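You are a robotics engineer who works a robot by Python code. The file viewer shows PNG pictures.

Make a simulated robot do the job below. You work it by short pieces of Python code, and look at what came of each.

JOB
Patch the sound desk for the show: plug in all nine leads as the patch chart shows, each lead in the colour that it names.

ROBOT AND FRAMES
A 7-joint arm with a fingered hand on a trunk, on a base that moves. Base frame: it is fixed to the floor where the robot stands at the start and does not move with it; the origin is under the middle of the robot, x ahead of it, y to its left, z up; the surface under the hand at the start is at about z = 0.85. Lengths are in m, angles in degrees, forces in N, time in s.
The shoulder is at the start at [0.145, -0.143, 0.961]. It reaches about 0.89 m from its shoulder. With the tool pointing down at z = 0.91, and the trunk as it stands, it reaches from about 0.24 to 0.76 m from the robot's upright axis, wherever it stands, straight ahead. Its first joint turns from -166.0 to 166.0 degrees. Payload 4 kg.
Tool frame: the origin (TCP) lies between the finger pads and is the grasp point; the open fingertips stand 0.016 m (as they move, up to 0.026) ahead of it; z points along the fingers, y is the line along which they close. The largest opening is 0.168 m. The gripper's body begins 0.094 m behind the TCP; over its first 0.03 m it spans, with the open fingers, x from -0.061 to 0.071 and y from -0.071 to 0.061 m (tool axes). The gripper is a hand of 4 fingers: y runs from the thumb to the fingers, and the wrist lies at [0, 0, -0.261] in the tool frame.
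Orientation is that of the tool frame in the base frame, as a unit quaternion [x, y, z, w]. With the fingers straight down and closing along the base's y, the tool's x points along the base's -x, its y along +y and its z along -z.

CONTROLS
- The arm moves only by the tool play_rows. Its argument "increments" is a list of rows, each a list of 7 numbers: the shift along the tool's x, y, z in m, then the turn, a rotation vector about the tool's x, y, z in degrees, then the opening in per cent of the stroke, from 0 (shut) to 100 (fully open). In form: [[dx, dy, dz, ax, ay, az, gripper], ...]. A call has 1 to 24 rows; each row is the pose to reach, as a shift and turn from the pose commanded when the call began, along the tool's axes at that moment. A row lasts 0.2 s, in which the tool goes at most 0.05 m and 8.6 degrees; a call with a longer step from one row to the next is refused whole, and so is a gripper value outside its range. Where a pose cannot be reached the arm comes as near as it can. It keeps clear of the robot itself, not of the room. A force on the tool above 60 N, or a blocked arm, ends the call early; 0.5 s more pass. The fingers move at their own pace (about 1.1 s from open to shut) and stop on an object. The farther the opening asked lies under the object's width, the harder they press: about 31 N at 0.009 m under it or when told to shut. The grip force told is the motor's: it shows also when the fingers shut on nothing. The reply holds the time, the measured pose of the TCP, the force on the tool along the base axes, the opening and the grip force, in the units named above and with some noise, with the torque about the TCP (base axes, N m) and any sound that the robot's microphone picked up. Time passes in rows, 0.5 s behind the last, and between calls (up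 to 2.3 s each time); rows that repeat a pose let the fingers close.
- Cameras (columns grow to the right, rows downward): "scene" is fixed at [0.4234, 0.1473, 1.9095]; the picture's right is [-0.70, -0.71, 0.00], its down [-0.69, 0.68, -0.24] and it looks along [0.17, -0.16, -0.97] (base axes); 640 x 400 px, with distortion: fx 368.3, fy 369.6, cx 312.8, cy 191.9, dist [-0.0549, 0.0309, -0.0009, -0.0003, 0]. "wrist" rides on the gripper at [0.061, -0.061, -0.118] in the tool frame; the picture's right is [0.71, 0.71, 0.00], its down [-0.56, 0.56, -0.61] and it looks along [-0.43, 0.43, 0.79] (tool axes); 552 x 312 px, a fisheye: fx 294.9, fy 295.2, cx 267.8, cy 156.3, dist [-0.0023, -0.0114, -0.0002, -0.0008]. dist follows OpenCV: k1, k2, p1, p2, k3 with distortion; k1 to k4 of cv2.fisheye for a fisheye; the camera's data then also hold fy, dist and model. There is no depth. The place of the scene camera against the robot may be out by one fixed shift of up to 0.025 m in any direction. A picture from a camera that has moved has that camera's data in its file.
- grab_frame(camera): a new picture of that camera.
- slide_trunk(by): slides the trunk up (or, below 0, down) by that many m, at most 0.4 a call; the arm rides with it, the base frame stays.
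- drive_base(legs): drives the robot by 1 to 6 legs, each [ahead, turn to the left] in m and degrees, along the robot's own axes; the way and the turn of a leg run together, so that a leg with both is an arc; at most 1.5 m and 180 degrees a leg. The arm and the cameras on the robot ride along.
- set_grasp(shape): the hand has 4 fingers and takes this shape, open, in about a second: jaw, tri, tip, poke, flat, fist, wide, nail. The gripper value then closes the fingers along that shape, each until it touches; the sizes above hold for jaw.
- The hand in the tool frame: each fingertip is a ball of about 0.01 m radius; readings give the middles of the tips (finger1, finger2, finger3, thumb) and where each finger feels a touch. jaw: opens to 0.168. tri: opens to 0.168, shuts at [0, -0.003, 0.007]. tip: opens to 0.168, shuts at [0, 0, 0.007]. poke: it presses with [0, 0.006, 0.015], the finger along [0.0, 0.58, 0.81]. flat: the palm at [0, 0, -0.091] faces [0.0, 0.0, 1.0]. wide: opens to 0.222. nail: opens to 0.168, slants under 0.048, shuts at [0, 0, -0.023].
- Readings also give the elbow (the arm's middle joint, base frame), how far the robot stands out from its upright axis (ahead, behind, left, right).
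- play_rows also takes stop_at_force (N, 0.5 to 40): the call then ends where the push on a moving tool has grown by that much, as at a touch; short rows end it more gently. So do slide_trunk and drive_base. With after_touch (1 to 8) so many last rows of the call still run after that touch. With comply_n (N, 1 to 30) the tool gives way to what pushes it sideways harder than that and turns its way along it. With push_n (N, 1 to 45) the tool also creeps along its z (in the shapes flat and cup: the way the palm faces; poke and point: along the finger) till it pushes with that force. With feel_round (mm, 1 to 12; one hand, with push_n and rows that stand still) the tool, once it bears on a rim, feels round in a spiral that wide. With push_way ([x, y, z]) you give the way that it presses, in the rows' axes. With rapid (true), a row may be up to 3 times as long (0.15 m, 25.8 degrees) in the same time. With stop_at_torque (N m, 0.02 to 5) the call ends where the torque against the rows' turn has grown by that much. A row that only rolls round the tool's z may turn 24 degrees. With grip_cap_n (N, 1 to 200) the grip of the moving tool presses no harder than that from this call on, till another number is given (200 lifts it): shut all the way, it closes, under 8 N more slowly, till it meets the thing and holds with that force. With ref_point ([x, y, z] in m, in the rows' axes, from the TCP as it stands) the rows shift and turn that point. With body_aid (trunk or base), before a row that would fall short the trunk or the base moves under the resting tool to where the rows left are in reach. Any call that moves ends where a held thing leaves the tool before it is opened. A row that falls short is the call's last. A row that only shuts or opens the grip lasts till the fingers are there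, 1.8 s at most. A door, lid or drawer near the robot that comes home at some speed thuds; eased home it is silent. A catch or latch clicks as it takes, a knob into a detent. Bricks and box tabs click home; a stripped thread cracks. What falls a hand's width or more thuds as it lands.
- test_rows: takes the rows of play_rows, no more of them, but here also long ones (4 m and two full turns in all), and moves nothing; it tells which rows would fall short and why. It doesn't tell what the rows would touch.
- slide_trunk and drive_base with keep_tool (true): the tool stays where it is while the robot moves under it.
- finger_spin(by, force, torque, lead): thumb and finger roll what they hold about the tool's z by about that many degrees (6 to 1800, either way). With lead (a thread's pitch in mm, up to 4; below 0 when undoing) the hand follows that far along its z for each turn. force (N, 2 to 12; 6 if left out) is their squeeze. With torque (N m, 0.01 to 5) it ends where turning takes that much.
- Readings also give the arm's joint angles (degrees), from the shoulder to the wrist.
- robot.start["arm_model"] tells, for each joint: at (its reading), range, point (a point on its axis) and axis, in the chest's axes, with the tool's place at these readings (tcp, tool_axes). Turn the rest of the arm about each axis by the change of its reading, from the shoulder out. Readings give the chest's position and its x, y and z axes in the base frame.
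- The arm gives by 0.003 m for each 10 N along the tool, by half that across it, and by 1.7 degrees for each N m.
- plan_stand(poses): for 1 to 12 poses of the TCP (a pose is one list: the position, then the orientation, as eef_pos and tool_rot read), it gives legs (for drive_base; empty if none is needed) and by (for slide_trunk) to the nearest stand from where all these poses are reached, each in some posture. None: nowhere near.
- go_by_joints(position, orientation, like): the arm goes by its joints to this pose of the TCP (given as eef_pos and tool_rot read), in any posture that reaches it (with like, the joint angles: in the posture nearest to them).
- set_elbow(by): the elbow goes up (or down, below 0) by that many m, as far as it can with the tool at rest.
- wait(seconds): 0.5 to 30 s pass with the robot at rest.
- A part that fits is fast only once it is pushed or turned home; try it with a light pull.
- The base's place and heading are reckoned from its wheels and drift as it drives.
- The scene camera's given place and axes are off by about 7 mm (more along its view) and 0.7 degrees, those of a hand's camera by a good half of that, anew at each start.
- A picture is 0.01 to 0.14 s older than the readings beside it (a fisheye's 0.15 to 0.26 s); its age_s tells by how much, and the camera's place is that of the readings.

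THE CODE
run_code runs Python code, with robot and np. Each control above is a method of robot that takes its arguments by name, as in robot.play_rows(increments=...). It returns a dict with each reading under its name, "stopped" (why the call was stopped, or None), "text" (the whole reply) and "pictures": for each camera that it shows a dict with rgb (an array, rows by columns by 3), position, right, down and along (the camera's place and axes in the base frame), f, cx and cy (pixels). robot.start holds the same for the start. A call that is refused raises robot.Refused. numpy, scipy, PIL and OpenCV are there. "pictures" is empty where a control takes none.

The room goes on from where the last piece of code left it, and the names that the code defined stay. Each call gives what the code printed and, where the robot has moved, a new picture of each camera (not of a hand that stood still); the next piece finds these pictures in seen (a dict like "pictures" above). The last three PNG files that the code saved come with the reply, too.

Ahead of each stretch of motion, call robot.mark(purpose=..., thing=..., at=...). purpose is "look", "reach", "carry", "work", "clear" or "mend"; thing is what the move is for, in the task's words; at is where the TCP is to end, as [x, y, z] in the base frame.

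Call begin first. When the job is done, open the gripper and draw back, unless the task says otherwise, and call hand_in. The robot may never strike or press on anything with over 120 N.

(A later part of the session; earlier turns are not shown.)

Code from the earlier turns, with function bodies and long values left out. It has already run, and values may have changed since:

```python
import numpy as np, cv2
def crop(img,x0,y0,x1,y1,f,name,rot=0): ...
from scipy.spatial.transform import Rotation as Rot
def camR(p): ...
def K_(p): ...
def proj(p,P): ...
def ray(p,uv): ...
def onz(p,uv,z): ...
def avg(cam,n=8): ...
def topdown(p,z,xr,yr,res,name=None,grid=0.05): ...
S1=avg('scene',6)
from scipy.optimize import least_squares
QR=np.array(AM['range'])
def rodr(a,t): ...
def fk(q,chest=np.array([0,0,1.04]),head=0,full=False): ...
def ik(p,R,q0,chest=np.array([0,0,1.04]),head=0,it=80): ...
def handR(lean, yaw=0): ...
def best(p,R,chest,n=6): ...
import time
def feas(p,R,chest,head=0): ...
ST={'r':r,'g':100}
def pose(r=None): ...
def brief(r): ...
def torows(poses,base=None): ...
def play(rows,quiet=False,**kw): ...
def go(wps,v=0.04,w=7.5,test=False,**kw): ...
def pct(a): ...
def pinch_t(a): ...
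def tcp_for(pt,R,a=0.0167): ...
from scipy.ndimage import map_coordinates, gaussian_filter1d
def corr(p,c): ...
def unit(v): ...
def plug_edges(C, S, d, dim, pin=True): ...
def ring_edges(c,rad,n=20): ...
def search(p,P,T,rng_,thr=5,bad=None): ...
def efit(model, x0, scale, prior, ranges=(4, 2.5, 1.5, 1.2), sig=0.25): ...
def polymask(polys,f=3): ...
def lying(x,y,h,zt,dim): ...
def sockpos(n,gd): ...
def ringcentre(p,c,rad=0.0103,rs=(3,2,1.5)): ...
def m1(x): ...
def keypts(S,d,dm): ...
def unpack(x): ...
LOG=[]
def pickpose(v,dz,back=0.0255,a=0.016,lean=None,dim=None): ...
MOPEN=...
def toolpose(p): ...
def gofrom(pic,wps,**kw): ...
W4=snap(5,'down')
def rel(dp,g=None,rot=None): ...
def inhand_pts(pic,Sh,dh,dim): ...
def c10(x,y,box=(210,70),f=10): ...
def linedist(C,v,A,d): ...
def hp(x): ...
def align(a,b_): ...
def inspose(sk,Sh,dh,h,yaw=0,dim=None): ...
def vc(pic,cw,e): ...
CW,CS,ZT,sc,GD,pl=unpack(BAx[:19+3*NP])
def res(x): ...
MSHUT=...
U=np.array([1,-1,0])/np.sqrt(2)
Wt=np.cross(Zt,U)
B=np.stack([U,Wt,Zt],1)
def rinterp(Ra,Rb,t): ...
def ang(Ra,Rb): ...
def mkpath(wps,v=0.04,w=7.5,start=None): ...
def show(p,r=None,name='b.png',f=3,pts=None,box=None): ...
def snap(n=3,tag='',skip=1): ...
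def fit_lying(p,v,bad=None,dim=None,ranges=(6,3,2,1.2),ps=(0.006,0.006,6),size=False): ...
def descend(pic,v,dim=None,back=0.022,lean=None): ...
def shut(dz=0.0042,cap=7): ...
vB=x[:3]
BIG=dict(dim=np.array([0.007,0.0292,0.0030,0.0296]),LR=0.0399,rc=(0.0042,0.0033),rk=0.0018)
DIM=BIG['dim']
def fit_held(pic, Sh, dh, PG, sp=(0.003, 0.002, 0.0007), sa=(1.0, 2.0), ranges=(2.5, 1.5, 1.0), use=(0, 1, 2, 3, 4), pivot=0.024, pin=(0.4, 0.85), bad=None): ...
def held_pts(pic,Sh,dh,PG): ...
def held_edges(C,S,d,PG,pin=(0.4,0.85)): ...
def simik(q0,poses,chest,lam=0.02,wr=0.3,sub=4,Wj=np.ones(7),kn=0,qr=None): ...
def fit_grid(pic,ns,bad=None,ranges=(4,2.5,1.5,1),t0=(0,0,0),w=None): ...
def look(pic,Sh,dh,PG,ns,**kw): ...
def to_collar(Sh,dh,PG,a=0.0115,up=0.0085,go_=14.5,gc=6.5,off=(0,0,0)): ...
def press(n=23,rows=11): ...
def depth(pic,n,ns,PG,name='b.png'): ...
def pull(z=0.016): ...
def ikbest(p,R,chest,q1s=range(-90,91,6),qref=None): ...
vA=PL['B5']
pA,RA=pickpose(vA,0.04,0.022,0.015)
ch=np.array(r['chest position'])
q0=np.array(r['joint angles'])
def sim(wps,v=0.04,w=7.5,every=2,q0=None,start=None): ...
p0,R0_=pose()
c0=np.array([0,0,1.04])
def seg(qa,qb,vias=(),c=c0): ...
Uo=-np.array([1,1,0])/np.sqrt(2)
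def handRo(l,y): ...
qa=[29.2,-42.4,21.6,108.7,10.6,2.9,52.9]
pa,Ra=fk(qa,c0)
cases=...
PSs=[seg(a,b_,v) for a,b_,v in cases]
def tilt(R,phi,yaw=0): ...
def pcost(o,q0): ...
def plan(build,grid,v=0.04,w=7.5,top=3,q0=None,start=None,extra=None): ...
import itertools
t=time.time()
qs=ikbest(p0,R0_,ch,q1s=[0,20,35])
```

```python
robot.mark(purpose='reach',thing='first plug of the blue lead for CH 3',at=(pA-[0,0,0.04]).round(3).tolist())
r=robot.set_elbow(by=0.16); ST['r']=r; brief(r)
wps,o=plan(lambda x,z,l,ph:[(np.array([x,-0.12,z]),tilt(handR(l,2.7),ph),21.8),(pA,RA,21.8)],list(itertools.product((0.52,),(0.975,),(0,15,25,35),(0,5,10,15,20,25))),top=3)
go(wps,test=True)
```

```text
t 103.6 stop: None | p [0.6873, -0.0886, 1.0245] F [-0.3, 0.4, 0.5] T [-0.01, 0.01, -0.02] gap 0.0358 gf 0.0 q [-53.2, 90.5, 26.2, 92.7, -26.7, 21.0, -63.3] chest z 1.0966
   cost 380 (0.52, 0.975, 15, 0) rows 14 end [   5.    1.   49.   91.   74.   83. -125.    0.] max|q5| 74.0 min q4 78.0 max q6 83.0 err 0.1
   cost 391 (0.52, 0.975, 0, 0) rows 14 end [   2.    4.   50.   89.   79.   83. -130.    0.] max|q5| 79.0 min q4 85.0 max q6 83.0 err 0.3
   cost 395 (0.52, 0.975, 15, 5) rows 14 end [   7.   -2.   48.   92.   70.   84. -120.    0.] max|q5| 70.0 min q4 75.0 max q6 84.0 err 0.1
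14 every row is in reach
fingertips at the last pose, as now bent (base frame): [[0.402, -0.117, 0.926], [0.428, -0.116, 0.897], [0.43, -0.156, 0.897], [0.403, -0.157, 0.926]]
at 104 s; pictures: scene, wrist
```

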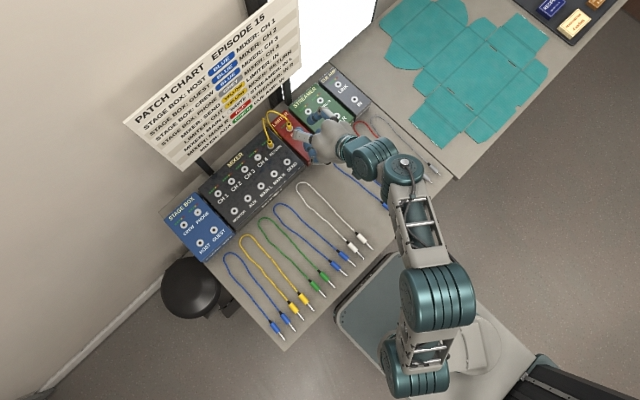

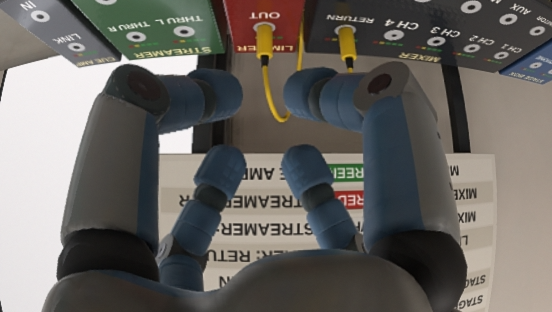

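```python
def feasible(p,R,chest,q1s=range(-80,81,16)):
    best=None
    for q5 in(0,55,-55):
        qs=ikbest(p,R,chest,q1s=q1s,qref=np.array([0,0,45,85,q5,75,-45-q5]))
        for q in qs:
            m=min(84-abs(q[4]),2*(115-q[5]),q[3]-10)
            if best is None or m>best[0]: best=(m,q)
    return best
for nm,(x,y,h) in dict(P1=(0.55,-0.075,34),P2=(0.58,-0.155,44),P3=(0.49,0.16,-35)).items():
    for bx in(0,0.05,0.09):
        s=''
        for lean in(48,42,36,30):
            R=handR(lean,h); f=feasible(tcp_for([x,y,0.885],R),R,np.array([bx,0,1.10]))
            s+=' | %d: '%lean+('-' if f is None else 'm%d q1 %d q5 %d q6 %d'%(f[0],f[1][0],f[1][4],f[1][5]))
        print(nm,bx,s)
```

```text
P1 0  | 48: - | 42: - | 36: - | 30: -
P1 0.05  | 48: - | 42: - | 36: - | 30: -
P1 0.09  | 48: - | 42: - | 36: - | 30: -
P2 0  | 48: - | 42: - | 36: - | 30: -
P2 0.05  | 48: - | 42: - | 36: - | 30: -
P2 0.09  | 48: - | 42: - | 36: - | 30: -
P3 0  | 48: - | 42: - | 36: - | 30: -
P3 0.05  | 48: - | 42: - | 36: - | 30: -
P3 0.09  | 48: - | 42: - | 36: - | 30: -
at 104 s; pictures: none, as the robot has not moved
```

```python
def feasible(p,R,chest,q1s=range(-80,81,16)):
    best=None
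    for q5 in(0,55,-55):
        qs=ikbest(p,R,chest,q1s=q1s,qref=np.array([0,0,45,85,q5,75,-45.-q5]))
        for q in qs:
            m=min(84-abs(q[4]),2*(115-q[5]),q[3]-10)
            if best is None or m>best[0]: best=(m,q)
    return best
for nm,(x,y,h) in dict(P1=(0.55,-0.075,34),P2=(0.58,-0.155,44),P3=(0.49,0.16,-35)).items():
    for bx in(0,0.05,0.09):
        s=''
        for lean in(48,42,36,30):
            R=handR(lean,h); f=feasible(tcp_for([x,y,0.885],R),R,np.array([bx,0,1.10]))
            s+=' | %d: '%lean+('-' if f is None else 'm%d q1 %d q5 %d q6 %d'%(f[0],f[1][0],f[1][4],f[1][5]))
        print(nm,bx,s)
```

```text
P1 0  | 48: - | 42: m5 q1 32 q5 -58 q6 112 | 36: m13 q1 0 q5 70 q6 75 | 30: m42 q1 16 q5 41 q6 73
P1 0.05  | 48: m5 q1 32 q5 -68 q6 112 | 42: m22 q1 0 q5 61 q6 73 | 36: m41 q1 16 q5 42 q6 73 | 30: m54 q1 32 q5 29 q6 72
P1 0.09  | 48: m23 q1 0 q5 60 q6 73 | 42: m40 q1 16 q5 43 q6 73 | 36: m52 q1 32 q5 31 q6 74 | 30: m61 q1 32 q5 22 q6 68
P2 0  | 48: - | 42: - | 36: - | 30: m28 q1 0 q5 55 q6 64
P2 0.05  | 48: - | 42: m14 q1 0 q5 69 q6 62 | 36: m29 q1 0 q5 54 q6 60 | 30: m41 q1 16 q5 42 q6 61
P2 0.09  | 48: m15 q1 0 q5 68 q6 60 | 42: m27 q1 16 q5 56 q6 63 | 36: m38 q1 16 q5 45 q6 60 | 30: m47 q1 32 q5 36 q6 61
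P3 0  | 48: m4 q1 0 q5 -79 q6 66 | 42: m22 q1 -16 q5 -61 q6 68 | 36: m37 q1 -16 q5 -46 q6 65 | 30: m48 q1 -32 q5 -35 q6 65
P3 0.05  | 48: m26 q1 -16 q5 -57 q6 67 | 42: m36 q1 -16 q5 -47 q6 63 | 36: m46 q1 -32 q5 -37 q6 64 | 30: m54 q1 -32 q5 -29 q6 60
P3 0.09  | 48: m36 q1 -32 q5 -47 q6 69 | 42: m44 q1 -32 q5 -39 q6 65 | 36: m51 q1 -48 q5 -32 q6 66 | 30: m58 q1 -48 q5 -25 q6 61
at 104 s; pictures: none, as the robot has not moved
```

```python
for bx in(0.06,0.08):
    for y in(0,0.07,0.14,0.22,0.32):
        s=''
        for lean in(45,42):
            R=handR(lean,0); f=feasible(tcp_for([0.42,y,0.885],R),R,np.array([bx,0,1.10]))
            s+=' | %d: '%lean+('-' if f is None else 'm%d %s'%(f[0],f[1].round()))
        print(bx,y,s)
b=corr(W4,CW); q=W4['r']['joint angles']; _,_,pts,_=fk(q,np.array([0,0,1.04]),0,True); print(pts[:3])
ax=[proj(b,[[pts[1][0]+0.06*np.cos(a),pts[1][1]+0.06*np.sin(a),z] for a in np.linspace(-1.5,1.8,14)]) for z in(0.80,0.85,0.90,0.95)]
show(W4,None,'a.png',f=3,pts=np.concatenate(ax),box=(0,0,280,260))
s_=corr(S1,CS)
for z in(0.2,0.3): print('base front',onz(s_,[358,281],z))
```

```text
0.06 0  | 45: m83 [  0.   0.  25. 127.   0.  73. -45.] | 42: m83 [  0.   0.  22. 129.   0.  71. -45.]
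0.06 0.07  | 45: m77 [-32.  34.  29. 120.   5.  76. -52.] | 42: m79 [-32.  34.  26. 123.   5.  73. -51.]
0.06 0.14  | 45: m70 [-48.  47.  33. 112.  -6.  80. -38.] | 42: m76 [-48.  46.  30. 115.  -5.  77. -39.]
0.06 0.22  | 45: m51 [-48.  39.  37. 107. -33.  79.  -7.] | 42: m58 [-64.  59.  38. 101. -26.  82. -15.]
0.06 0.32  | 45: m17 [-32.   7.  49.  91. -67.  71.  39.] | 42: m27 [-48.  28.  44.  95. -57.  74.  26.]
0.08 0  | 45: m83 [  0.   0.  23. 131.   0.  71. -45.] | 42: m83 [  0.   0.  19. 134.   0.  68. -45.]
0.08 0.07  | 45: m78 [-32.  34.  26. 125.   5.  74. -51.] | 42: m79 [-32.  34.  23. 128.   5.  71. -51.]
0.08 0.14  | 45: m75 [-48.  46.  30. 117.  -5.  77. -39.] | 42: m79 [-48.  46.  27. 120.  -5.  75. -39.]
0.08 0.22  | 45: m56 [-64.  59.  38. 104. -27.  82. -14.] | 42: m61 [-64.  58.  35. 107. -22.  79. -18.]
0.08 0.32  | 45: m24 [-48.  28.  45.  97. -59.  73.  28.] | 42: m33 [-48.  26.  40. 102. -51.  71.  21.]
[[ 0.06    0.      0.8803]
 [ 0.2153 -0.0587  0.9603]
 [ 0.2153 -0.0587  1.0401]]
base front [0.271  0.0228 0.2   ]
base front [0.2803 0.0306 0.3   ]
at 104 s; pictures: a.png
```

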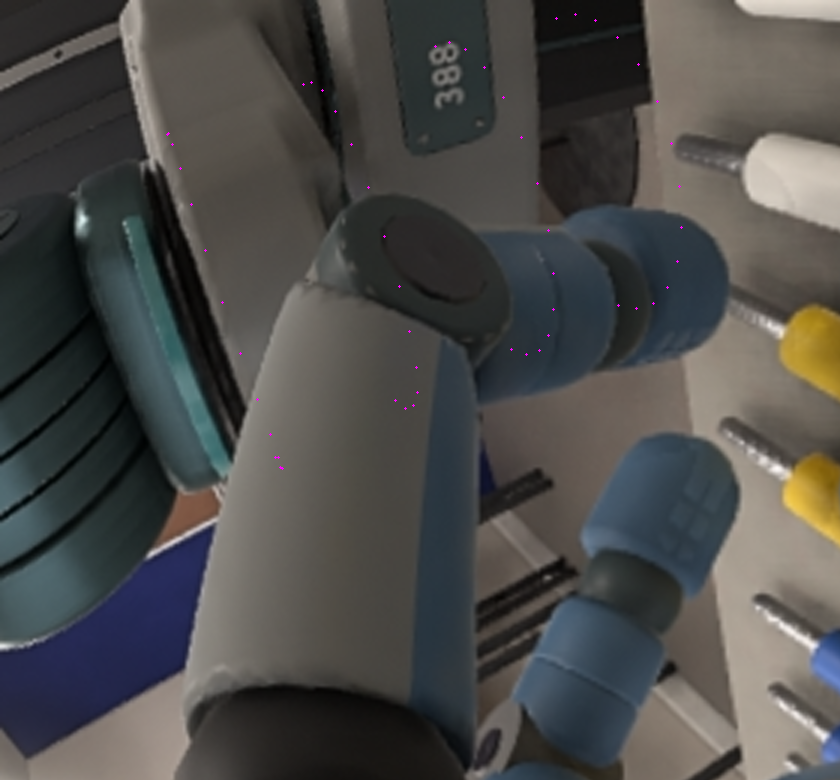

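```python
LEAN=45
pA,RA=pickpose(vA,0.04,0.022,0.015); pA0=pA-[0.07,0,0]
wps,o=plan(lambda x,z,l,ph:[(np.array([x,-0.12,z]),tilt(handR(l,2.7),ph),21.8),(pA0,RA,21.8)],list(itertools.product((0.45,0.52),(0.975,),(0,15,30),(-10,0,10,20,30))),top=3)
go(wps,test=True)
```

```text
cost 280 (0.52, 0.975, 0, -10) rows 14 end [ -29.   51.   42.  100.   63.   70. -125.    0.] max|q5| 63.0 min q4 90.0 max q6 70.0 err 0.0
   cost 288 (0.45, 0.975, 15, -10) rows 14 end [ -29.   52.   42.   99.   64.   70. -126.    0.] max|q5| 64.0 min q4 92.0 max q6 70.0 err 0.0
   cost 291 (0.52, 0.975, 0, 0) rows 13 end [ -27.   50.   41.  101.   62.   70. -123.    0.] max|q5| 62.0 min q4 87.0 max q6 73.0 err 0.0
14 every row is in reach
fingertips at the last pose, as now bent (base frame): [[0.33, -0.117, 0.925], [0.358, -0.116, 0.897], [0.36, -0.156, 0.897], [0.332, -0.157, 0.925]]
at 104 s; pictures: scene, wrist
```

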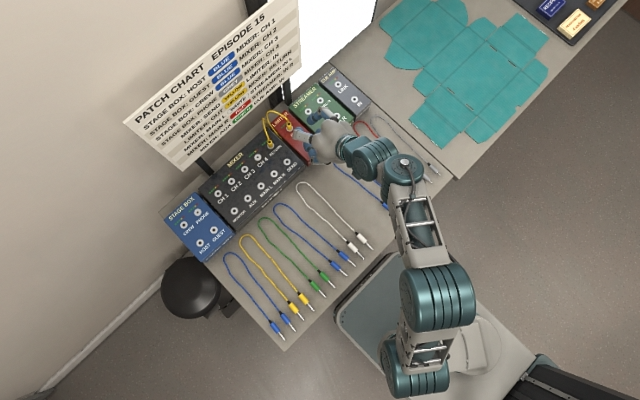

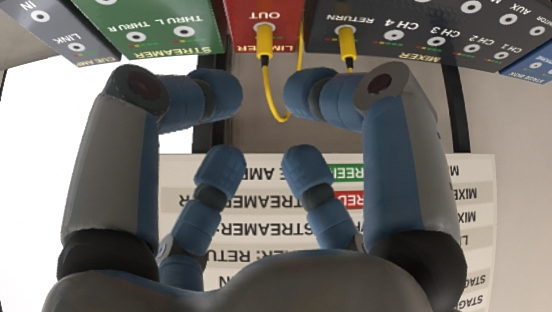

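```python
wps=[(np.array([0.52,-0.12,0.975]),handR(0,2.7),21.8),(pA0,RA,21.8)]
r=go(wps)
r=robot.drive_base(legs=[[0.07,0]]); ST['r']=r; brief(r); print(r['robot x, y, heading'],r['chest position'],r['chest axes'])
def see_lying(v,dim=None,ranges=(9,5,2.5,1.2),**kw):
    dim=DIM if dim is None else dim
    W=snap(2,'pre'); b=corr(W,CW); v2,sd,q=fit_lying(W,v,MOPEN,dim,ranges=ranges,**kw); print('   plug',v2,'was',np.round(v,4),q)
    show(b,None,'b.png',f=4,box=(150,30,390,260),pts=proj(b,plug_edges(b['position'],*lying(*v2[:3],ZT,dim),dim)[0])); return W,v2
W,vA2=see_lying(vA)
```

```text
t 106.7 stop: None | p [0.3497, -0.1361, 0.9167] F [-0.2, 0.5, -0.5] T [0.04, 0.01, 0.04] gap 0.0358 gf 0.1 q [-25.4, 47.4, 39.0, 103.4, 59.6, 70.2, -121.0] chest z 1.0962
    joints allow a turn about the tool's z of: [320.0, -200.0]
t 107.9 stop: None | p [0.4215, -0.1364, 0.9172] F [-0.4, 0.0, 0.4] T [-0.03, -0.01, -0.01] gap 0.0358 gf 0.0 q [-25.3, 47.0, 39.1, 103.3, 59.8, 70.4, -121.0] chest z 1.096
[0.0702, 0.0012, 0.0] [0.0707, -0.0008, 1.096] [[1.0, 0.0003, -0.0008], [-0.0003, 1.0, -0.0001], [0.0008, 0.0001, 1.0]]
   plug [ 0.4072 -0.1373  1.9667] was [ 0.4042 -0.1364  2.6784] (33, 0.23)
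at 108 s; pictures: scene, wrist, b.png
```

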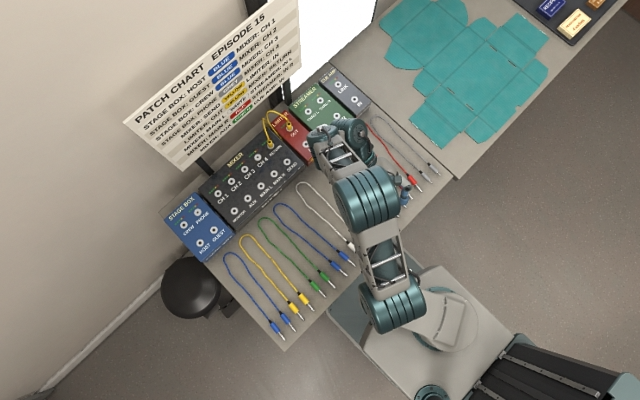

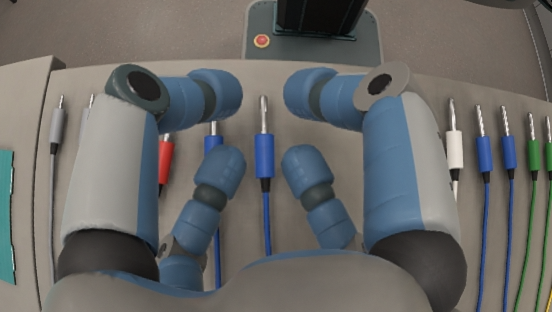

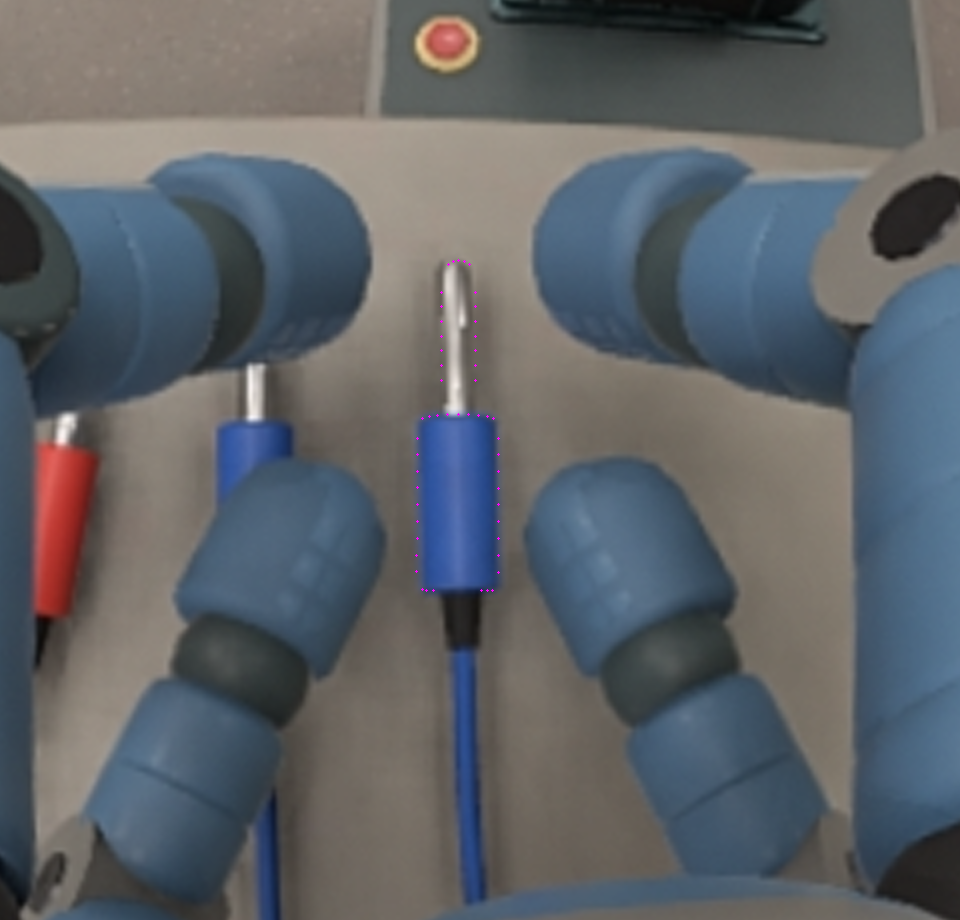

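```python
def descend(pic,v,dim=None,back=0.022,lean=None):
    p1,R=pickpose(v,0.011,back,0.015,lean,dim); p2,_=pickpose(v,0.0005,back,0.015,lean,dim)
    r=gofrom(pic,[(p1,R,ST['g'],0.012)]); 
    return r
def descend(pic,v,dim=None,back=0.022,lean=None):
    p1,R=pickpose(v,0.011,back,0.015,lean,dim); p2,_=pickpose(v,0.0,back,0.015,lean,dim)
    return gofrom(pic,[(p1,R,ST['g'],0.005),(p2,R,ST['g'],0.003)],stop_at_force=2.5)
def shut(dz=0.0042,cap=7,mid=12):
    r=play([rel([0,0,-dz/2]),rel([0,0,-dz],mid),rel([0,0,-dz],0)],grip_cap_n=cap); print('   tips uwz',(np.array(r['fingertips'])@B*1000).round(1).tolist()); return r
def tipfind(W,S,d,PG):
    # slide the model along the plug and sideways till the collar's two edges and the cord fit best
    b=corr(W,CW); m=np.cross([0,0,1.],d); best=None
    img=W['rgb'].astype(np.float32).sum(2)
    for a in np.arange(-0.002,0.009,0.00025):
        for s in np.arange(-0.003,0.0031,0.00025):
            S2=S+d*a+m*s; f=lambda l,o=0: S2-d*l+m*o+[0,0,0.003]
            Lb,LR_=PG['dim'][1],PG['LR']
            uv=proj(b,np.array([f(Lb-0.0008),f(Lb+0.0012),f(LR_+0.001),f(LR_-0.001),f(LR_+0.001,0.003),f(LR_+0.001,-0.003)]))
            g=map_coordinates(img,uv[:,::-1].T,order=1); sc=g[0]-g[1]+2*g[2]-g[3]-0.5*(g[4]+g[5])
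            if best is None or sc>best[0]: best=(sc,a,s)
    print('   slid',np.round(best,4)); return S+d*best[1]+m*best[2]
def see_held(v,PG,**kw):
    W=snap(2,'shut',skip=0); p_,R_=toolpose(W); S_,d_=lying(*v[:3],ZT,PG['dim']); S2=tipfind(W,S_+[0,0,0.0005],d_,PG)
    Sh,dh=fit_held(W,R_.T@(S2-p_),R_.T@d_,PG,sp=(0.002,0.001,0.0007),sa=(0.7,1.5),ranges=(1.8,1.3,1.0),**kw)
    show(W,None,'a.png',f=6,box=(220,50,310,200),pts=held_pts(W,Sh,dh,PG)); return W,Sh,dh
vA2[2]=2.6
r=descend(W,vA2); r=shut()
W,Sh,dh=see_held(vA2,BIG)
```

```text
t 110.7 stop: stopped in row 11: the force on the tool changed by as much as was asked; the commanded pose now lies on the row's line, as far along as the tool got | p [0.4228, -0.1358, 0.88] F [-0.7, -0.1, -0.2] T [-0.01, -0.01, -0.01] gap 0.0356 gf 0.1 q [-27.8, 50.9, 44.4, 101.7, 52.5, 67.4, -114.1] chest z 1.0963
    joints allow a turn about the tool's z of: [320.0, -200.0]
    stopped in row 11: the force on the tool changed by as much as was asked; the commanded pose now lies on the row's line, as far along as the tool got
t 116.5 stop: None | p [0.4231, -0.1356, 0.8746] F [-0.2, -0.8, -0.1] T [-0.01, 0.01, 0.01] gap 0.0238 gf 7.1 q [-27.8, 51.0, 45.2, 101.3, 51.8, 67.1, -113.4] chest z 1.0963
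    touch: [-, [-0.0056, 0.0149, 0.0074], [-0.0159, 0.0056, 0.007], -]
    joints allow a turn about the tool's z of: [320.0, -200.0]
   tips uwz [[7.6, 8.0, 1.9], [-13.8, 12.8, 4.6], [-13.6, -13.1, 6.6], [10.9, -10.6, 4.7]]
   slid [323.4577   0.0042   0.002 ]
   held: moved [ 0.1 -0.3 -0.1] pitch,yaw [-0.2  0.4] (23, 0.12) tip uwz [22.  -2.4 47.7] beta 44.9
at 118 s; pictures: scene, wrist, a.png
```

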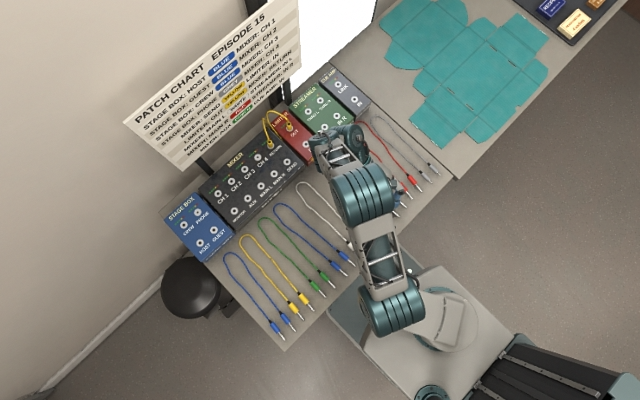

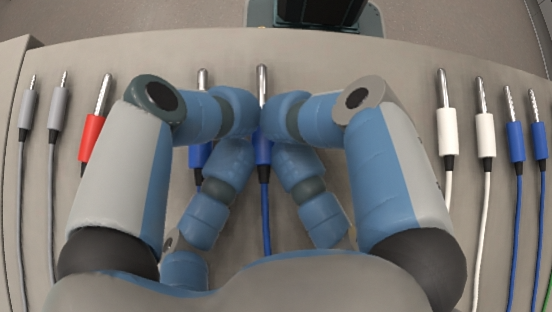

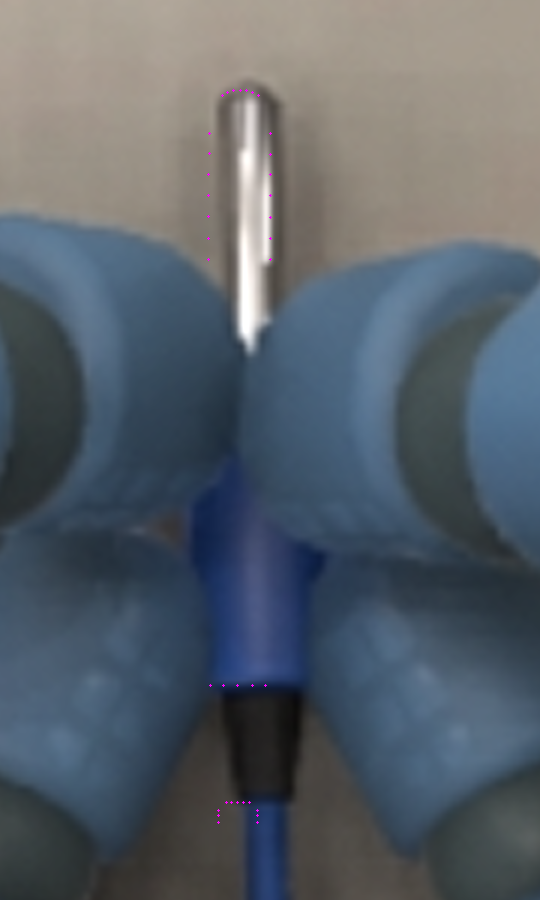

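```python
def groups(C,S,d,PG):
    rb,Lb,rp,Lp=PG['dim']; n=unit((C-S)-d*((C-S)@d)); m=np.cross(d,n); G=[[],[]]
    c=S+d*(Lp-rp); w=unit(c-C); e1=unit(d-w*(d@w)); e2=np.cross(w,e1)
    for a in np.radians(np.arange(-80,81,16)): o=e1*np.cos(a)+e2*np.sin(a); G[0].append((c+rp*o,np.cross(w,o)))
    for sg in(1,-1):
        for s in np.linspace(0.001,0.3*Lp,6): G[0].append((c-d*s+sg*m*rp,d))
        for f in np.linspace(0.45,0.9,3): G[1].append((S-d*(Lb+f*(PG['LR']-Lb))+sg*m*(PG['rc'][0]*(1-f)+PG['rc'][1]*f),d))
        for s in(0.0007,0.0012,0.0018,0.0024): G[1].append((S-d*(PG['LR']+s)+sg*m*PG['rk'],d))
    for a in np.radians([-50,-30,-10,10,30,50]):
        o=n*np.cos(a)+m*np.sin(a)
        G[1].append((S-d*(Lb+0.0003)+PG['rc'][0]*o,np.cross(d,o))); G[1].append((S-d*PG['LR']+PG['rk']*o,np.cross(d,o)))
    return [(np.array([a for a,_ in g]),np.array([t for _,t in g])) for g in G],(S+d*Lp,S-d*PG['LR'])
def match(b,P,T,rx,ry,cap=9.):
    uv=proj(b,P); t=unit(proj(b,P+1e-4*T)-uv); nr=np.c_[-t[:,1],t[:,0]]
    img=cv2.GaussianBlur(b['rgb'].astype(np.float32),(0,0),0.5); dx=np.arange(-rx,rx+.01,0.2); dy=np.arange(-ry,ry+.01,0.2)
    DX,DY=np.meshgrid(dx,dy); sc=0
    for q,n in zip(uv,nr):
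        f=lambda s:cv2.remap(img,(q[0]+DX+s*n[0]).astype(np.float32),(q[1]+DY+s*n[1]).astype(np.float32),cv2.INTER_CUBIC)
        g=lambda s:np.linalg.norm(f(s+0.5)-f(s-0.5),axis=2)
        g0=g(0); sc=sc+np.tanh(g0/(2*cap))*np.clip(g0/(np.maximum(g0,np.maximum(g(0.8),g(-0.8)))+1e-3),0,1)**2
    sc=cv2.GaussianBlur(sc.astype(np.float32),(0,0),1.5); i=np.unravel_index(sc.argmax(),sc.shape)
    return np.array([DX[i],DY[i]]),sc[i]/len(P)
def solve_held(pic,Sh,dh,PG,uvt,uvr,sp,sa,sig=(0.3,0.3),pivot=0.024):
    b=corr(pic,CW); p,R=toolpose(pic); m=unit(Wt-dh*(Wt@dh)); n=np.cross(dh,m); c0=Sh-dh*pivot
    def hp(x):
        d=Rot.from_rotvec(np.radians(m*x[3]+n*x[4])).apply(dh); return c0+dh*x[0]+m*x[1]+n*x[2]+d*pivot,d
    def res(x):
        s,d=hp(x); uv=proj(b,np.array([p+R@(s+d*PG['dim'][3]),p+R@(s-d*PG['LR'])])); return np.r_[(uv[0]-uvt)/sig[0],(uv[1]-uvr)/sig[1],x/np.r_[sp,sa]]
    o=least_squares(res,np.zeros(5),x_scale=[1e-3]*3+[1,1]); x=o.x; s,d=hp(x)
    print('   held: moved',(x[:3]*1000).round(1),'pitch,yaw',x[3:].round(1),'res',o.fun[:4].round(1),'tip uwz',(B.T@(s+d*PG['dim'][3])*1000).round(1),'beta',round(np.degrees(np.arctan2(d@U,d[2])),1))
    return s,d
def fit_held(pic,Sh,dh,PG,rx=6,ry=8,sp=(0.004,0.002,0.0007),sa=(0.7,2),sig=(0.3,0.3)):
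    b=corr(pic,CW); p,R=toolpose(pic); G,kp=groups(b['position'],p+R@Sh,R@dh,PG); uv=proj(b,np.array(kp))
    (dt,st),(dr,sr)=[match(b,P,T,rx,ry) for P,T in G]; print('   tip px',(uv[0]+dt).round(1),dt.round(1),round(float(st),2),'rear px',(uv[1]+dr).round(1),dr.round(1),round(float(sr),2))
    return solve_held(pic,Sh,dh,PG,uv[0]+dt,uv[1]+dr,sp,sa,sig)
def held_pts(pic,Sh,dh,PG):
    b=corr(pic,CW); p,R=toolpose(pic); return proj(b,np.concatenate([g[0] for g in groups(b['position'],p+R@Sh,R@dh,PG)[0]]))
def start_held(W,v,PG,slide=0.0035):
    p_,R_=toolpose(W); S_,d_=lying(*v[:3],ZT,PG['dim']); s=R_.T@(S_+d_*slide+[0,0,0.0005]-p_); d=R_.T@d_
    return s-Wt*((s-d*0.024)@Wt+0.0005),d
def see_held(v,PG,W=None,**kw):
    W=W or snap(2,'shut',skip=0); Sh,dh=fit_held(W,*start_held(W,v,PG),PG,**kw)
    show(W,None,'a.png',f=6,box=(220,50,310,200),pts=held_pts(W,Sh,dh,PG)); return W,Sh,dh
Wy=[l for l in LOG if l['tag']=='shut'][-2]; _=see_held(vB,BIG,Wy)
W,Sh,dh=see_held(vA2,BIG,W)
```

```text
tip px [262.9  66.1] [-0.2 -1.4] 0.62 rear px [263.6 183.5] [ 0.6 -1.2] 0.7
   held: moved [ 0.7  0.2 -0.2] pitch,yaw [ 0.3 -0.4] res [ 0.   0.2 -0.  -0.2] tip uwz [20.8 -0.4 48.6] beta 42.6
   tip px [261.   63.5] [-1.4 -2.6] 0.73 rear px [264.  183.1] [ 0.8 -1.6] 0.72
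   held: moved [ 1.   0.2 -0.7] pitch,yaw [ 0.7 -1. ] res [ 0.1  0.7 -0.1 -0.6] tip uwz [23.1 -1.5 46.7] beta 45.9
at 118 s; pictures: a.png
```

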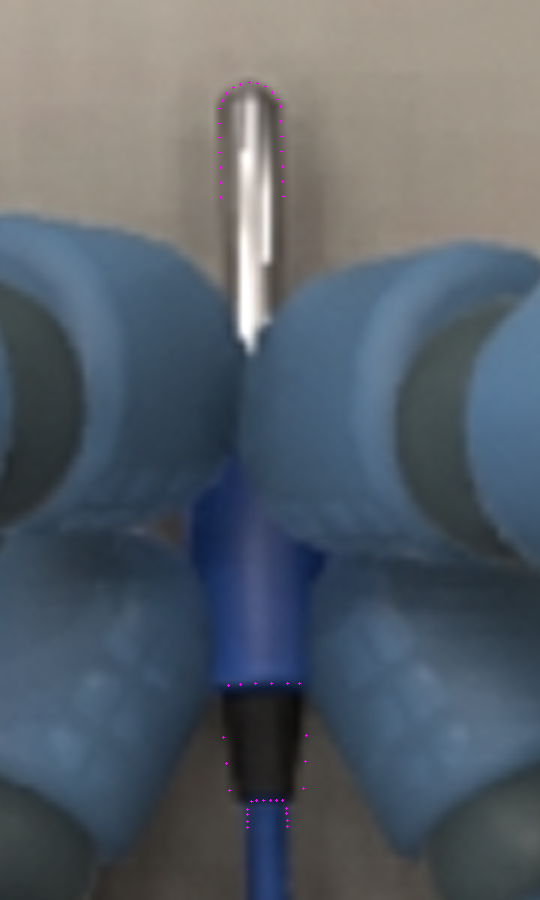

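```python
def inspose(sk,Sh,dh,h,yaw=0,dim=None):
    dim=DIM if dim is None else dim
    R=handR(-45,yaw); R=align(R@dh,np.array([0,0,-1.]))@R
    return np.array(sk)+[0,0,h]-R@(Sh+dh*dim[3]),R
OFF=np.array([0.0,-0.001,0.0])
def carryplan(n,Sh,dh,PG,h0,zs=(0.975,),fy=(0.45,),hi=0.012,yaws=(0,),phis=(-10,0,10),lift=0.025,h=0.017):
    p0,R0_=pose(); sk=sockpos(n,GD)+OFF
    def build(z,f,ph,yaw):
        pi,Ri=inspose(sk,Sh,dh,h,yaw,PG['dim']); m=p0+(pi-p0)*[0.42,f,0]; m[2]=z; hm=(h0+yaw)/2
        a=pi+rodr([0,0,1],np.radians(yaw))@[-0.035,0,hi]+[0,(m[1]-pi[1])*0.12,0]
        return [(p0+[0.002,0,lift],R0_,0,0.012),(m,tilt(handR(5,hm),ph,hm),0),(a,handR(-39,yaw),0),(pi,Ri,0,0.02)]
    return plan(build,list(itertools.product(zs,fy,phis,yaws)),v=0.035,w=6.5,top=2)[0]
def look(pic,Sh,dh,PG,ns,fit=True,**kw):
    if fit: Sh,dh=fit_held(pic,Sh,dh,PG,**{**dict(rx=3,ry=2.4,sp=(0.0006,0.001,0.0004),sa=(1.0,2)),**kw})
    sk,x,sd,q=fit_grid(pic,ns,MSHUT,t0=OFF); p,R=toolpose(pic); err=p+R@(Sh+dh*PG['dim'][3])-sk
    print('   grid',(x[:3]*1000).round(1),'sd',(sd[:3]*1000).round(2),np.degrees(x[3:]).round(2),q,'| tip-socket mm',(err*1000).round(1),'axis',(R@dh).round(3))
    b=corr(pic,CW); drop=proj(b,(sk+err)*[1,1,0]+[0,0,sk[2]])
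    pts=np.concatenate([held_pts(pic,Sh,dh,PG),proj(b,ring_edges(sk,0.01,32)[0]),[drop]])
    show(pic,None,'b.png',f=6,box=(205,20,325,205),pts=pts)
    return Sh,dh,sk,err
wps=carryplan('CH3',Sh,dh,BIG,2.6)
robot.mark(purpose='carry',thing='blue lead, first plug, to MIXER CH 3',at=wps[-1][0].round(3).tolist())
r=go(wps,v=0.035,w=6.5)
W=snap(1,'over'); NS=['CH3','CH4','CH2','CH1']
Sh2,dh2,sk,err=look(W,Sh,dh,BIG,NS)
def scene(box=(150,80,440,350),f=4,name='a.png'):
    S=avg('scene',1); crop(S['rgb'],*box,f,name); return S
S=scene()
```

```text
cost 215 (0.975, 0.45, -10, 0) rows 19 end [-66.  79.  25. 108. -10.   2. -53.   0.] max|q5| 55.0 min q4 101.0 max q6 69.0 err 0.0
   cost 223 (0.975, 0.45, 0, 0) rows 18 end [-69.  82.  27. 105. -10.   3. -53.   0.] max|q5| 55.0 min q4 97.0 max q6 72.0 err 0.0
t 122.4 stop: None | p [0.7556, 0.088, 0.968] F [-1.0, 0.2, -0.1] T [0.03, 0.01, -0.01] gap 0.0238 gf 6.9 q [-64.4, 76.4, 24.2, 109.2, -9.3, 1.8, -52.7] chest z 1.0967
    touch: [-, [-0.0061, 0.0145, 0.007], [-0.016, 0.0057, 0.0072], -]
    joints allow a turn about the tool's z of: [220.0, -120.0]
   tip px [261.9  62.7] [ 0.8 -1. ] 0.64 rear px [262.8 183.4] [-1.2  0.4] 0.57
   held: moved [-0.1 -0.4 -0.2] pitch,yaw [1.3 0.9] res [-0.   0.6  0.1 -0.6] tip uwz [24.  -1.  45.6] beta 47.2
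   grid [ 0.4 -2.6  0.7] sd [0.14 0.04 0.08] [ 0.02  0.   -0.02] (92, 0.09) | tip-socket mm [-5.2  2.1 15.2] axis [-0.029  0.011 -1.   ]
at 125 s; pictures: scene, wrist, b.png, a.png
```

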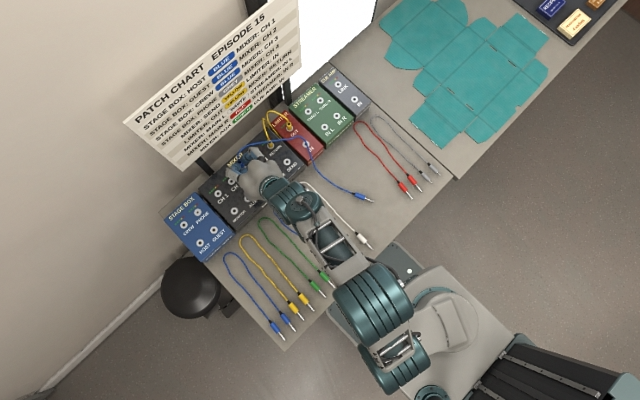

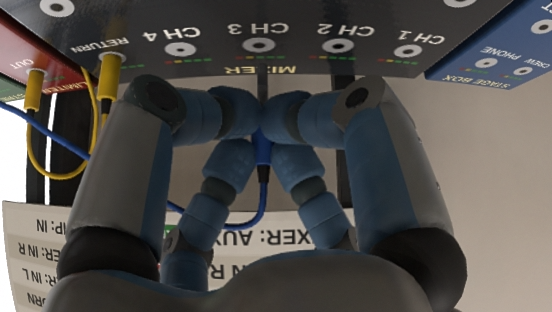

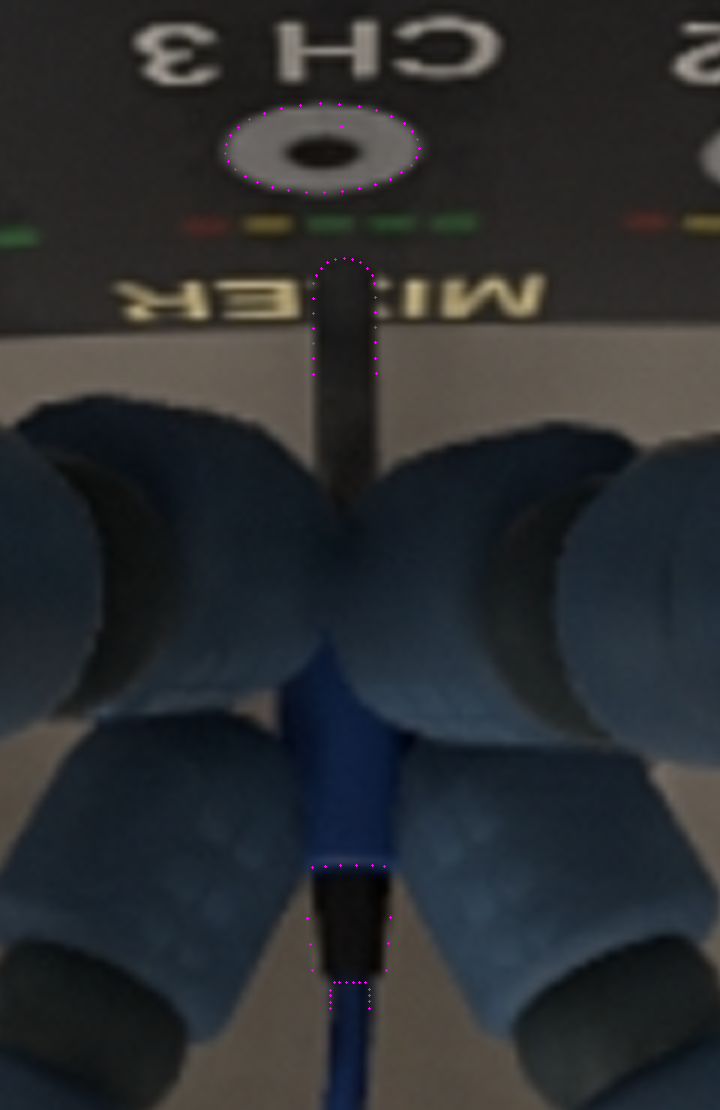

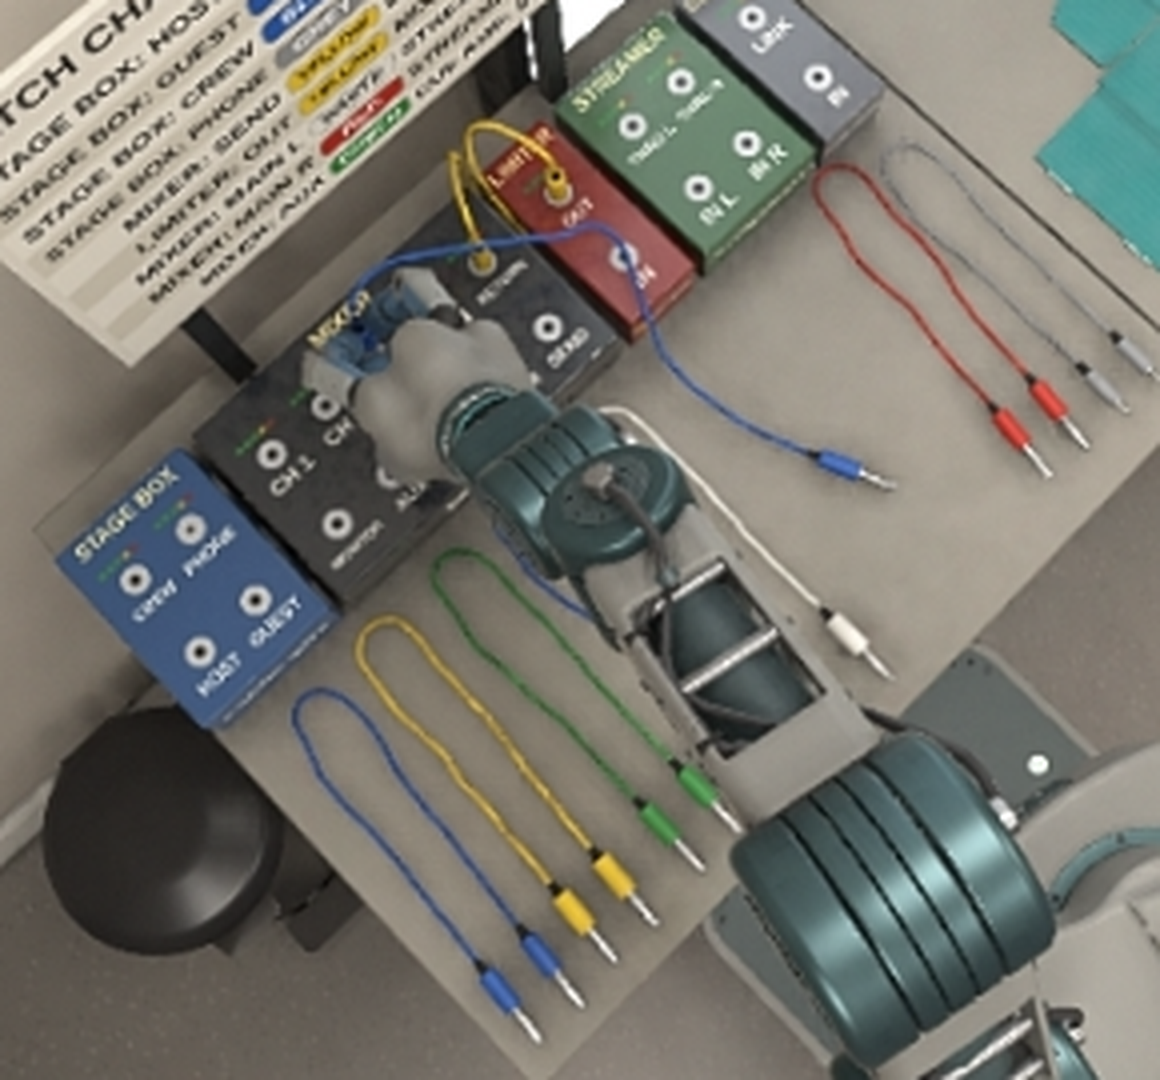

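```python
def enh(pic,box=(240,25,290,95),f=12,name='a.png',pts=None):
    im=pic['rgb'].astype(np.float32); sub=im[box[1]:box[3],box[0]:box[2]]; lo,hi=np.percentile(sub,[1,99]); q=dict(pic)
    q['rgb']=(np.clip((im-lo*0.8)/(hi-lo*0.8),0,1)**0.55*255).astype(np.uint8); show(q,None,name,f,pts,box)
Wo=W
Shm=(Sh+Sh2)/2; dhm=unit(dh+dh2); Shm=Shm+Wt*((Sh2-Shm)@Wt); dhm=unit(dhm+Wt*((dh2-dhm)@Wt))
pi,Ri=inspose(sk,Shm,dhm,0.003)
robot.mark(purpose='work',thing='blue lead, first plug, into MIXER CH 3',at=(pi-[0,0,0.02]).round(3).tolist())
r=gofrom(W,[(pi,Ri,0)],v=0.008)
W=snap(2,'near',skip=0); Sh3,dh3,sk,err=look(W,Shm,dhm,BIG,NS)
enh(W,pts=held_pts(W,Sh3,dh3,BIG))
```

```text
t 126.5 stop: None | p [0.7598, 0.0855, 0.9562] F [0.1, -0.1, 0.2] T [0.0, -0.01, -0.01] gap 0.0238 gf 6.6 q [-64.4, 76.4, 26.3, 109.6, -9.2, -1.7, -53.5] chest z 1.0967
    touch: [-, [-0.0056, 0.0151, 0.0072], [-0.0164, 0.006, 0.0074], -]
    joints allow a turn about the tool's z of: [220.0, -120.0]
   tip px [262.1  63.1] [ 0.2 -0.2] 0.53 rear px [263.8 183.1] [1. 0.] 0.64
   held: moved [ 0.   0.4 -0. ] pitch,yaw [ 0.2 -0.3] res [-0.   0.1 -0.1 -0.1] tip uwz [23.8 -0.9 46. ] beta 46.7
   grid [ 0.8 -2.   0.4] sd [0.14 0.04 0.06] [0.13 0.   0.02] (89, 0.08) | tip-socket mm [0.2 0.2 3.2] axis [-0.005  0.001 -1.   ]
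at 128 s; pictures: scene, wrist, b.png, a.png
```

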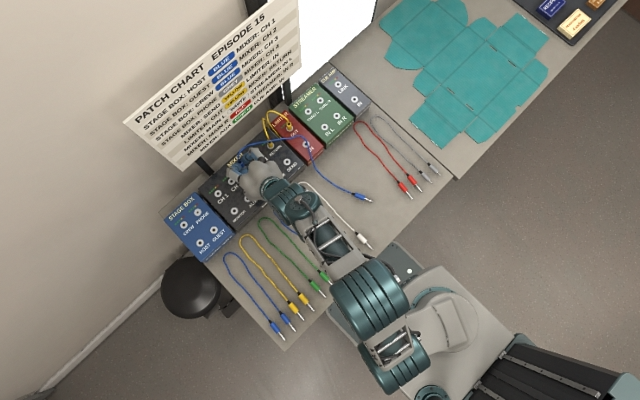

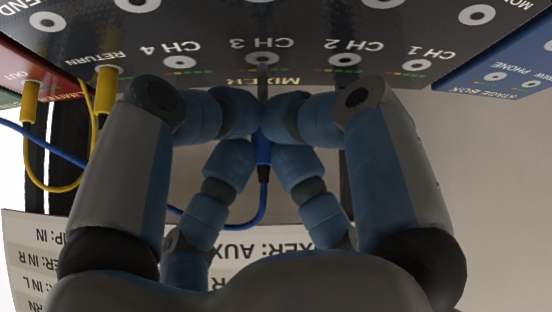

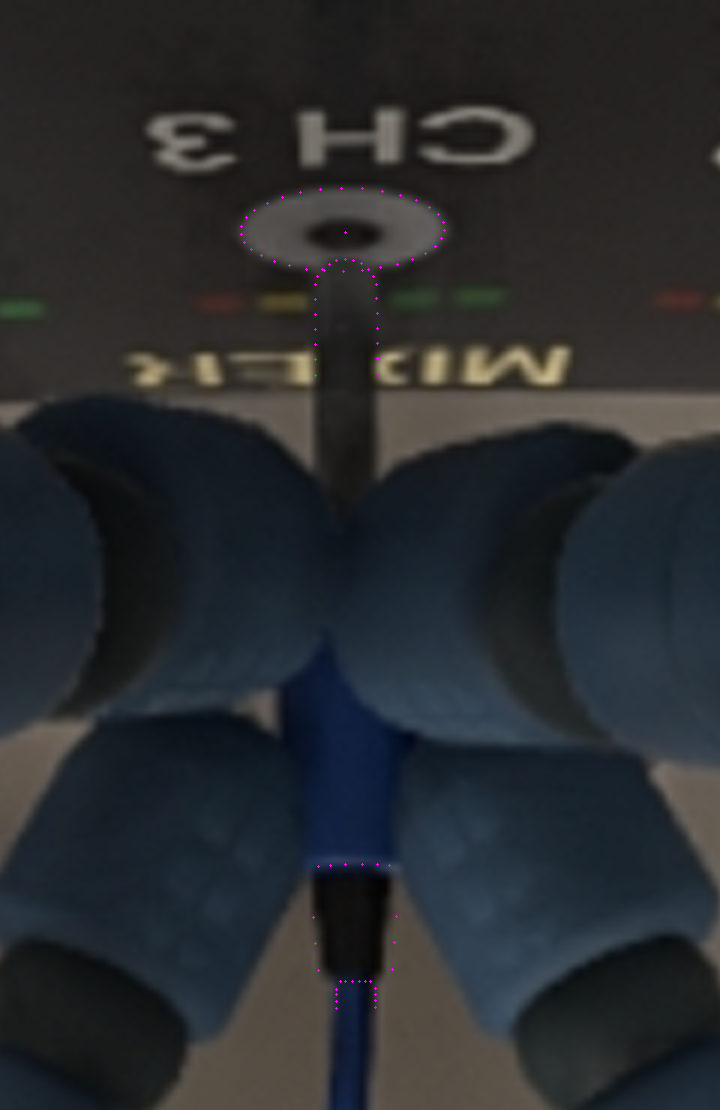

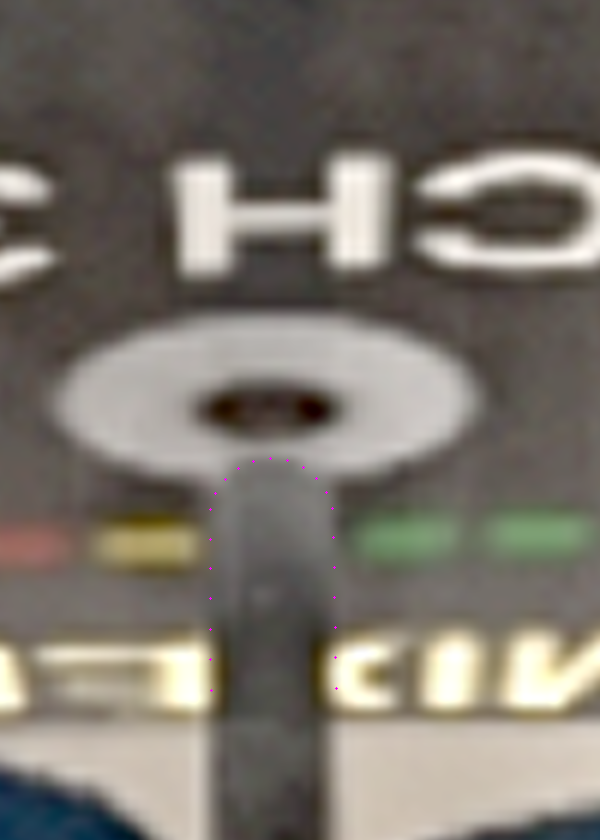

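```python
def insert(err,dep=0.015,f=5):
    z0=err[2]; zs=np.r_[z0*0.6 if z0>0.004 else z0*0.8,np.linspace(z0+0.002,z0+dep,max(2,int(round(dep/0.0035))))]
    return play([rel([-err[0],-err[1],-z]) for z in zs],stop_at_force=f)
def inside(n,ns,Sh,dh,PG):
    W=snap(1,'in',skip=0); p_,R_=toolpose(W); _,x,sd,q=fit_grid(W,ns,MSHUT,t0=OFF); e=p_+R_@(Sh+dh*PG['dim'][3])-sockpos(n,GD)-x[:3]
    b=corr(W,CW); G,kp=groups(b['position'],p_+R_@Sh,R_@dh,PG); dr,sr=match(b,*G[1],5,8)
    print('   tip-socket',(e*1000).round(1),q,'collar shift px',dr.round(1),round(float(sr),2))
    show(W,None,'a.png',f=4,box=(205,40,325,205),pts=held_pts(W,Sh,dh,PG)); return e,dr
def pull(z=0.016):
    return play([rel([0,0,z*f]) for f in(0.35,0.7,1,1)])
def finish(n,ns,Sh,dh,PG,err):
    r=insert(err); e,dr=inside(n,ns,Sh,dh,PG)
    if e[2]>-0.008 or np.abs(dr).max()>2.5: print('NOT IN'); return False
    to_collar(Sh,dh,PG); r=press()
    if 'snap' not in r['text']: print('NO SNAP'); depth(snap(1,'home',skip=0),n,ns,PG); return False
    r=pull(); depth(snap(1,'home',skip=0),n,ns,PG); return True
Sh,dh=Sh3,dh3
ok=finish('CH3',['CH4','CH2','CH1','MAINR','AUX'],Sh,dh,BIG,err)
```

```text
t 131.5 stop: stopped in row 5: the force on the tool changed by as much as was asked; the commanded pose now lies on the row's line, as far along as the tool got | p [0.7589, 0.0853, 0.9416] F [-0.7, -0.1, 1.2] T [-0.01, 0.0, -0.02] gap 0.0238 gf 7.2 q [-67.3, 79.7, 30.0, 108.0, -9.6, -4.0, -54.1] chest z 1.0981
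    touch: [-, [-0.0061, 0.0151, 0.0074], [-0.0165, 0.006, 0.0071], -]
    joints allow a turn about the tool's z of: [220.0, -120.0]
    stopped in row 5: the force on the tool changed by as much as was asked; the commanded pose now lies on the row's line, as far along as the tool got
   tip-socket [  0.4  -0.1 -11.6] (82, 0.1) collar shift px [-0.2 -0.6] 0.61
   to collar [ 4.1 -0.2 15.3]
t 135.1 stop: None | p [0.7635, 0.0867, 0.9576] F [0.0, -0.5, 0.3] T [-0.04, -0.02, 0.02] gap 0.0141 gf 10.0 q [-66.7, 78.9, 28.2, 106.9, -9.3, -1.2, -53.4] chest z 1.0981
    touch: [-, [-0.0041, 0.0093, 0.005], [-0.0085, 0.0037, 0.0055], -]
    joints allow a turn about the tool's z of: [220.0, -120.0]
   tips uwz [[7.5, 7.1, 2.5], [-10.7, 9.7, 4.9], [-9.8, -9.5, 6.6], [7.8, -8.8, 3.8]]
t 137.8 stop: None | p [0.7633, 0.0848, 0.9368] F [-1.4, -0.4, 23.0] T [0.01, -0.15, 0.01] gap 0.014 gf 12.5 q [-66.8, 78.7, 31.5, 107.9, -9.0, -7.0, -53.8] chest z 1.098
    mean force: [-0.35, 0.09, 13.07]
    touch: [-, [-0.003, 0.0097, 0.0057], [-0.0089, 0.003, 0.0064], -]
    joints allow a turn about the tool's z of: [220.0, -120.0]
    heard: snap
   tips uwz [[6.4, 5.8, 3.1], [-10.5, 10.8, 5.0], [-9.7, -10.1, 4.6], [7.5, -7.1, 4.1]]
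t 139.0 stop: None | p [0.763, 0.0851, 0.9392] F [-0.7, 0.9, -0.7] T [-0.04, 0.03, 0.0] gap 0.0114 gf 3.8 q [-66.2, 78.1, 30.3, 107.7, -8.7, -4.0, -53.4] chest z 1.0984
    touch: [-, [-0.0038, 0.0104, 0.0054], [-0.0089, 0.005, 0.0063], -]
    joints allow a turn about the tool's z of: [220.0, -120.0]
   balls rel socket mm [[-15.3, 7.8, 26.6], [-1.3, 11.4, 37.9], [-1.7, -9.6, 37.3], [-15.1, -8.1, 25.7]] (82, 0.1)
at 139 s; pictures: scene, wrist, a.png, b.png
```

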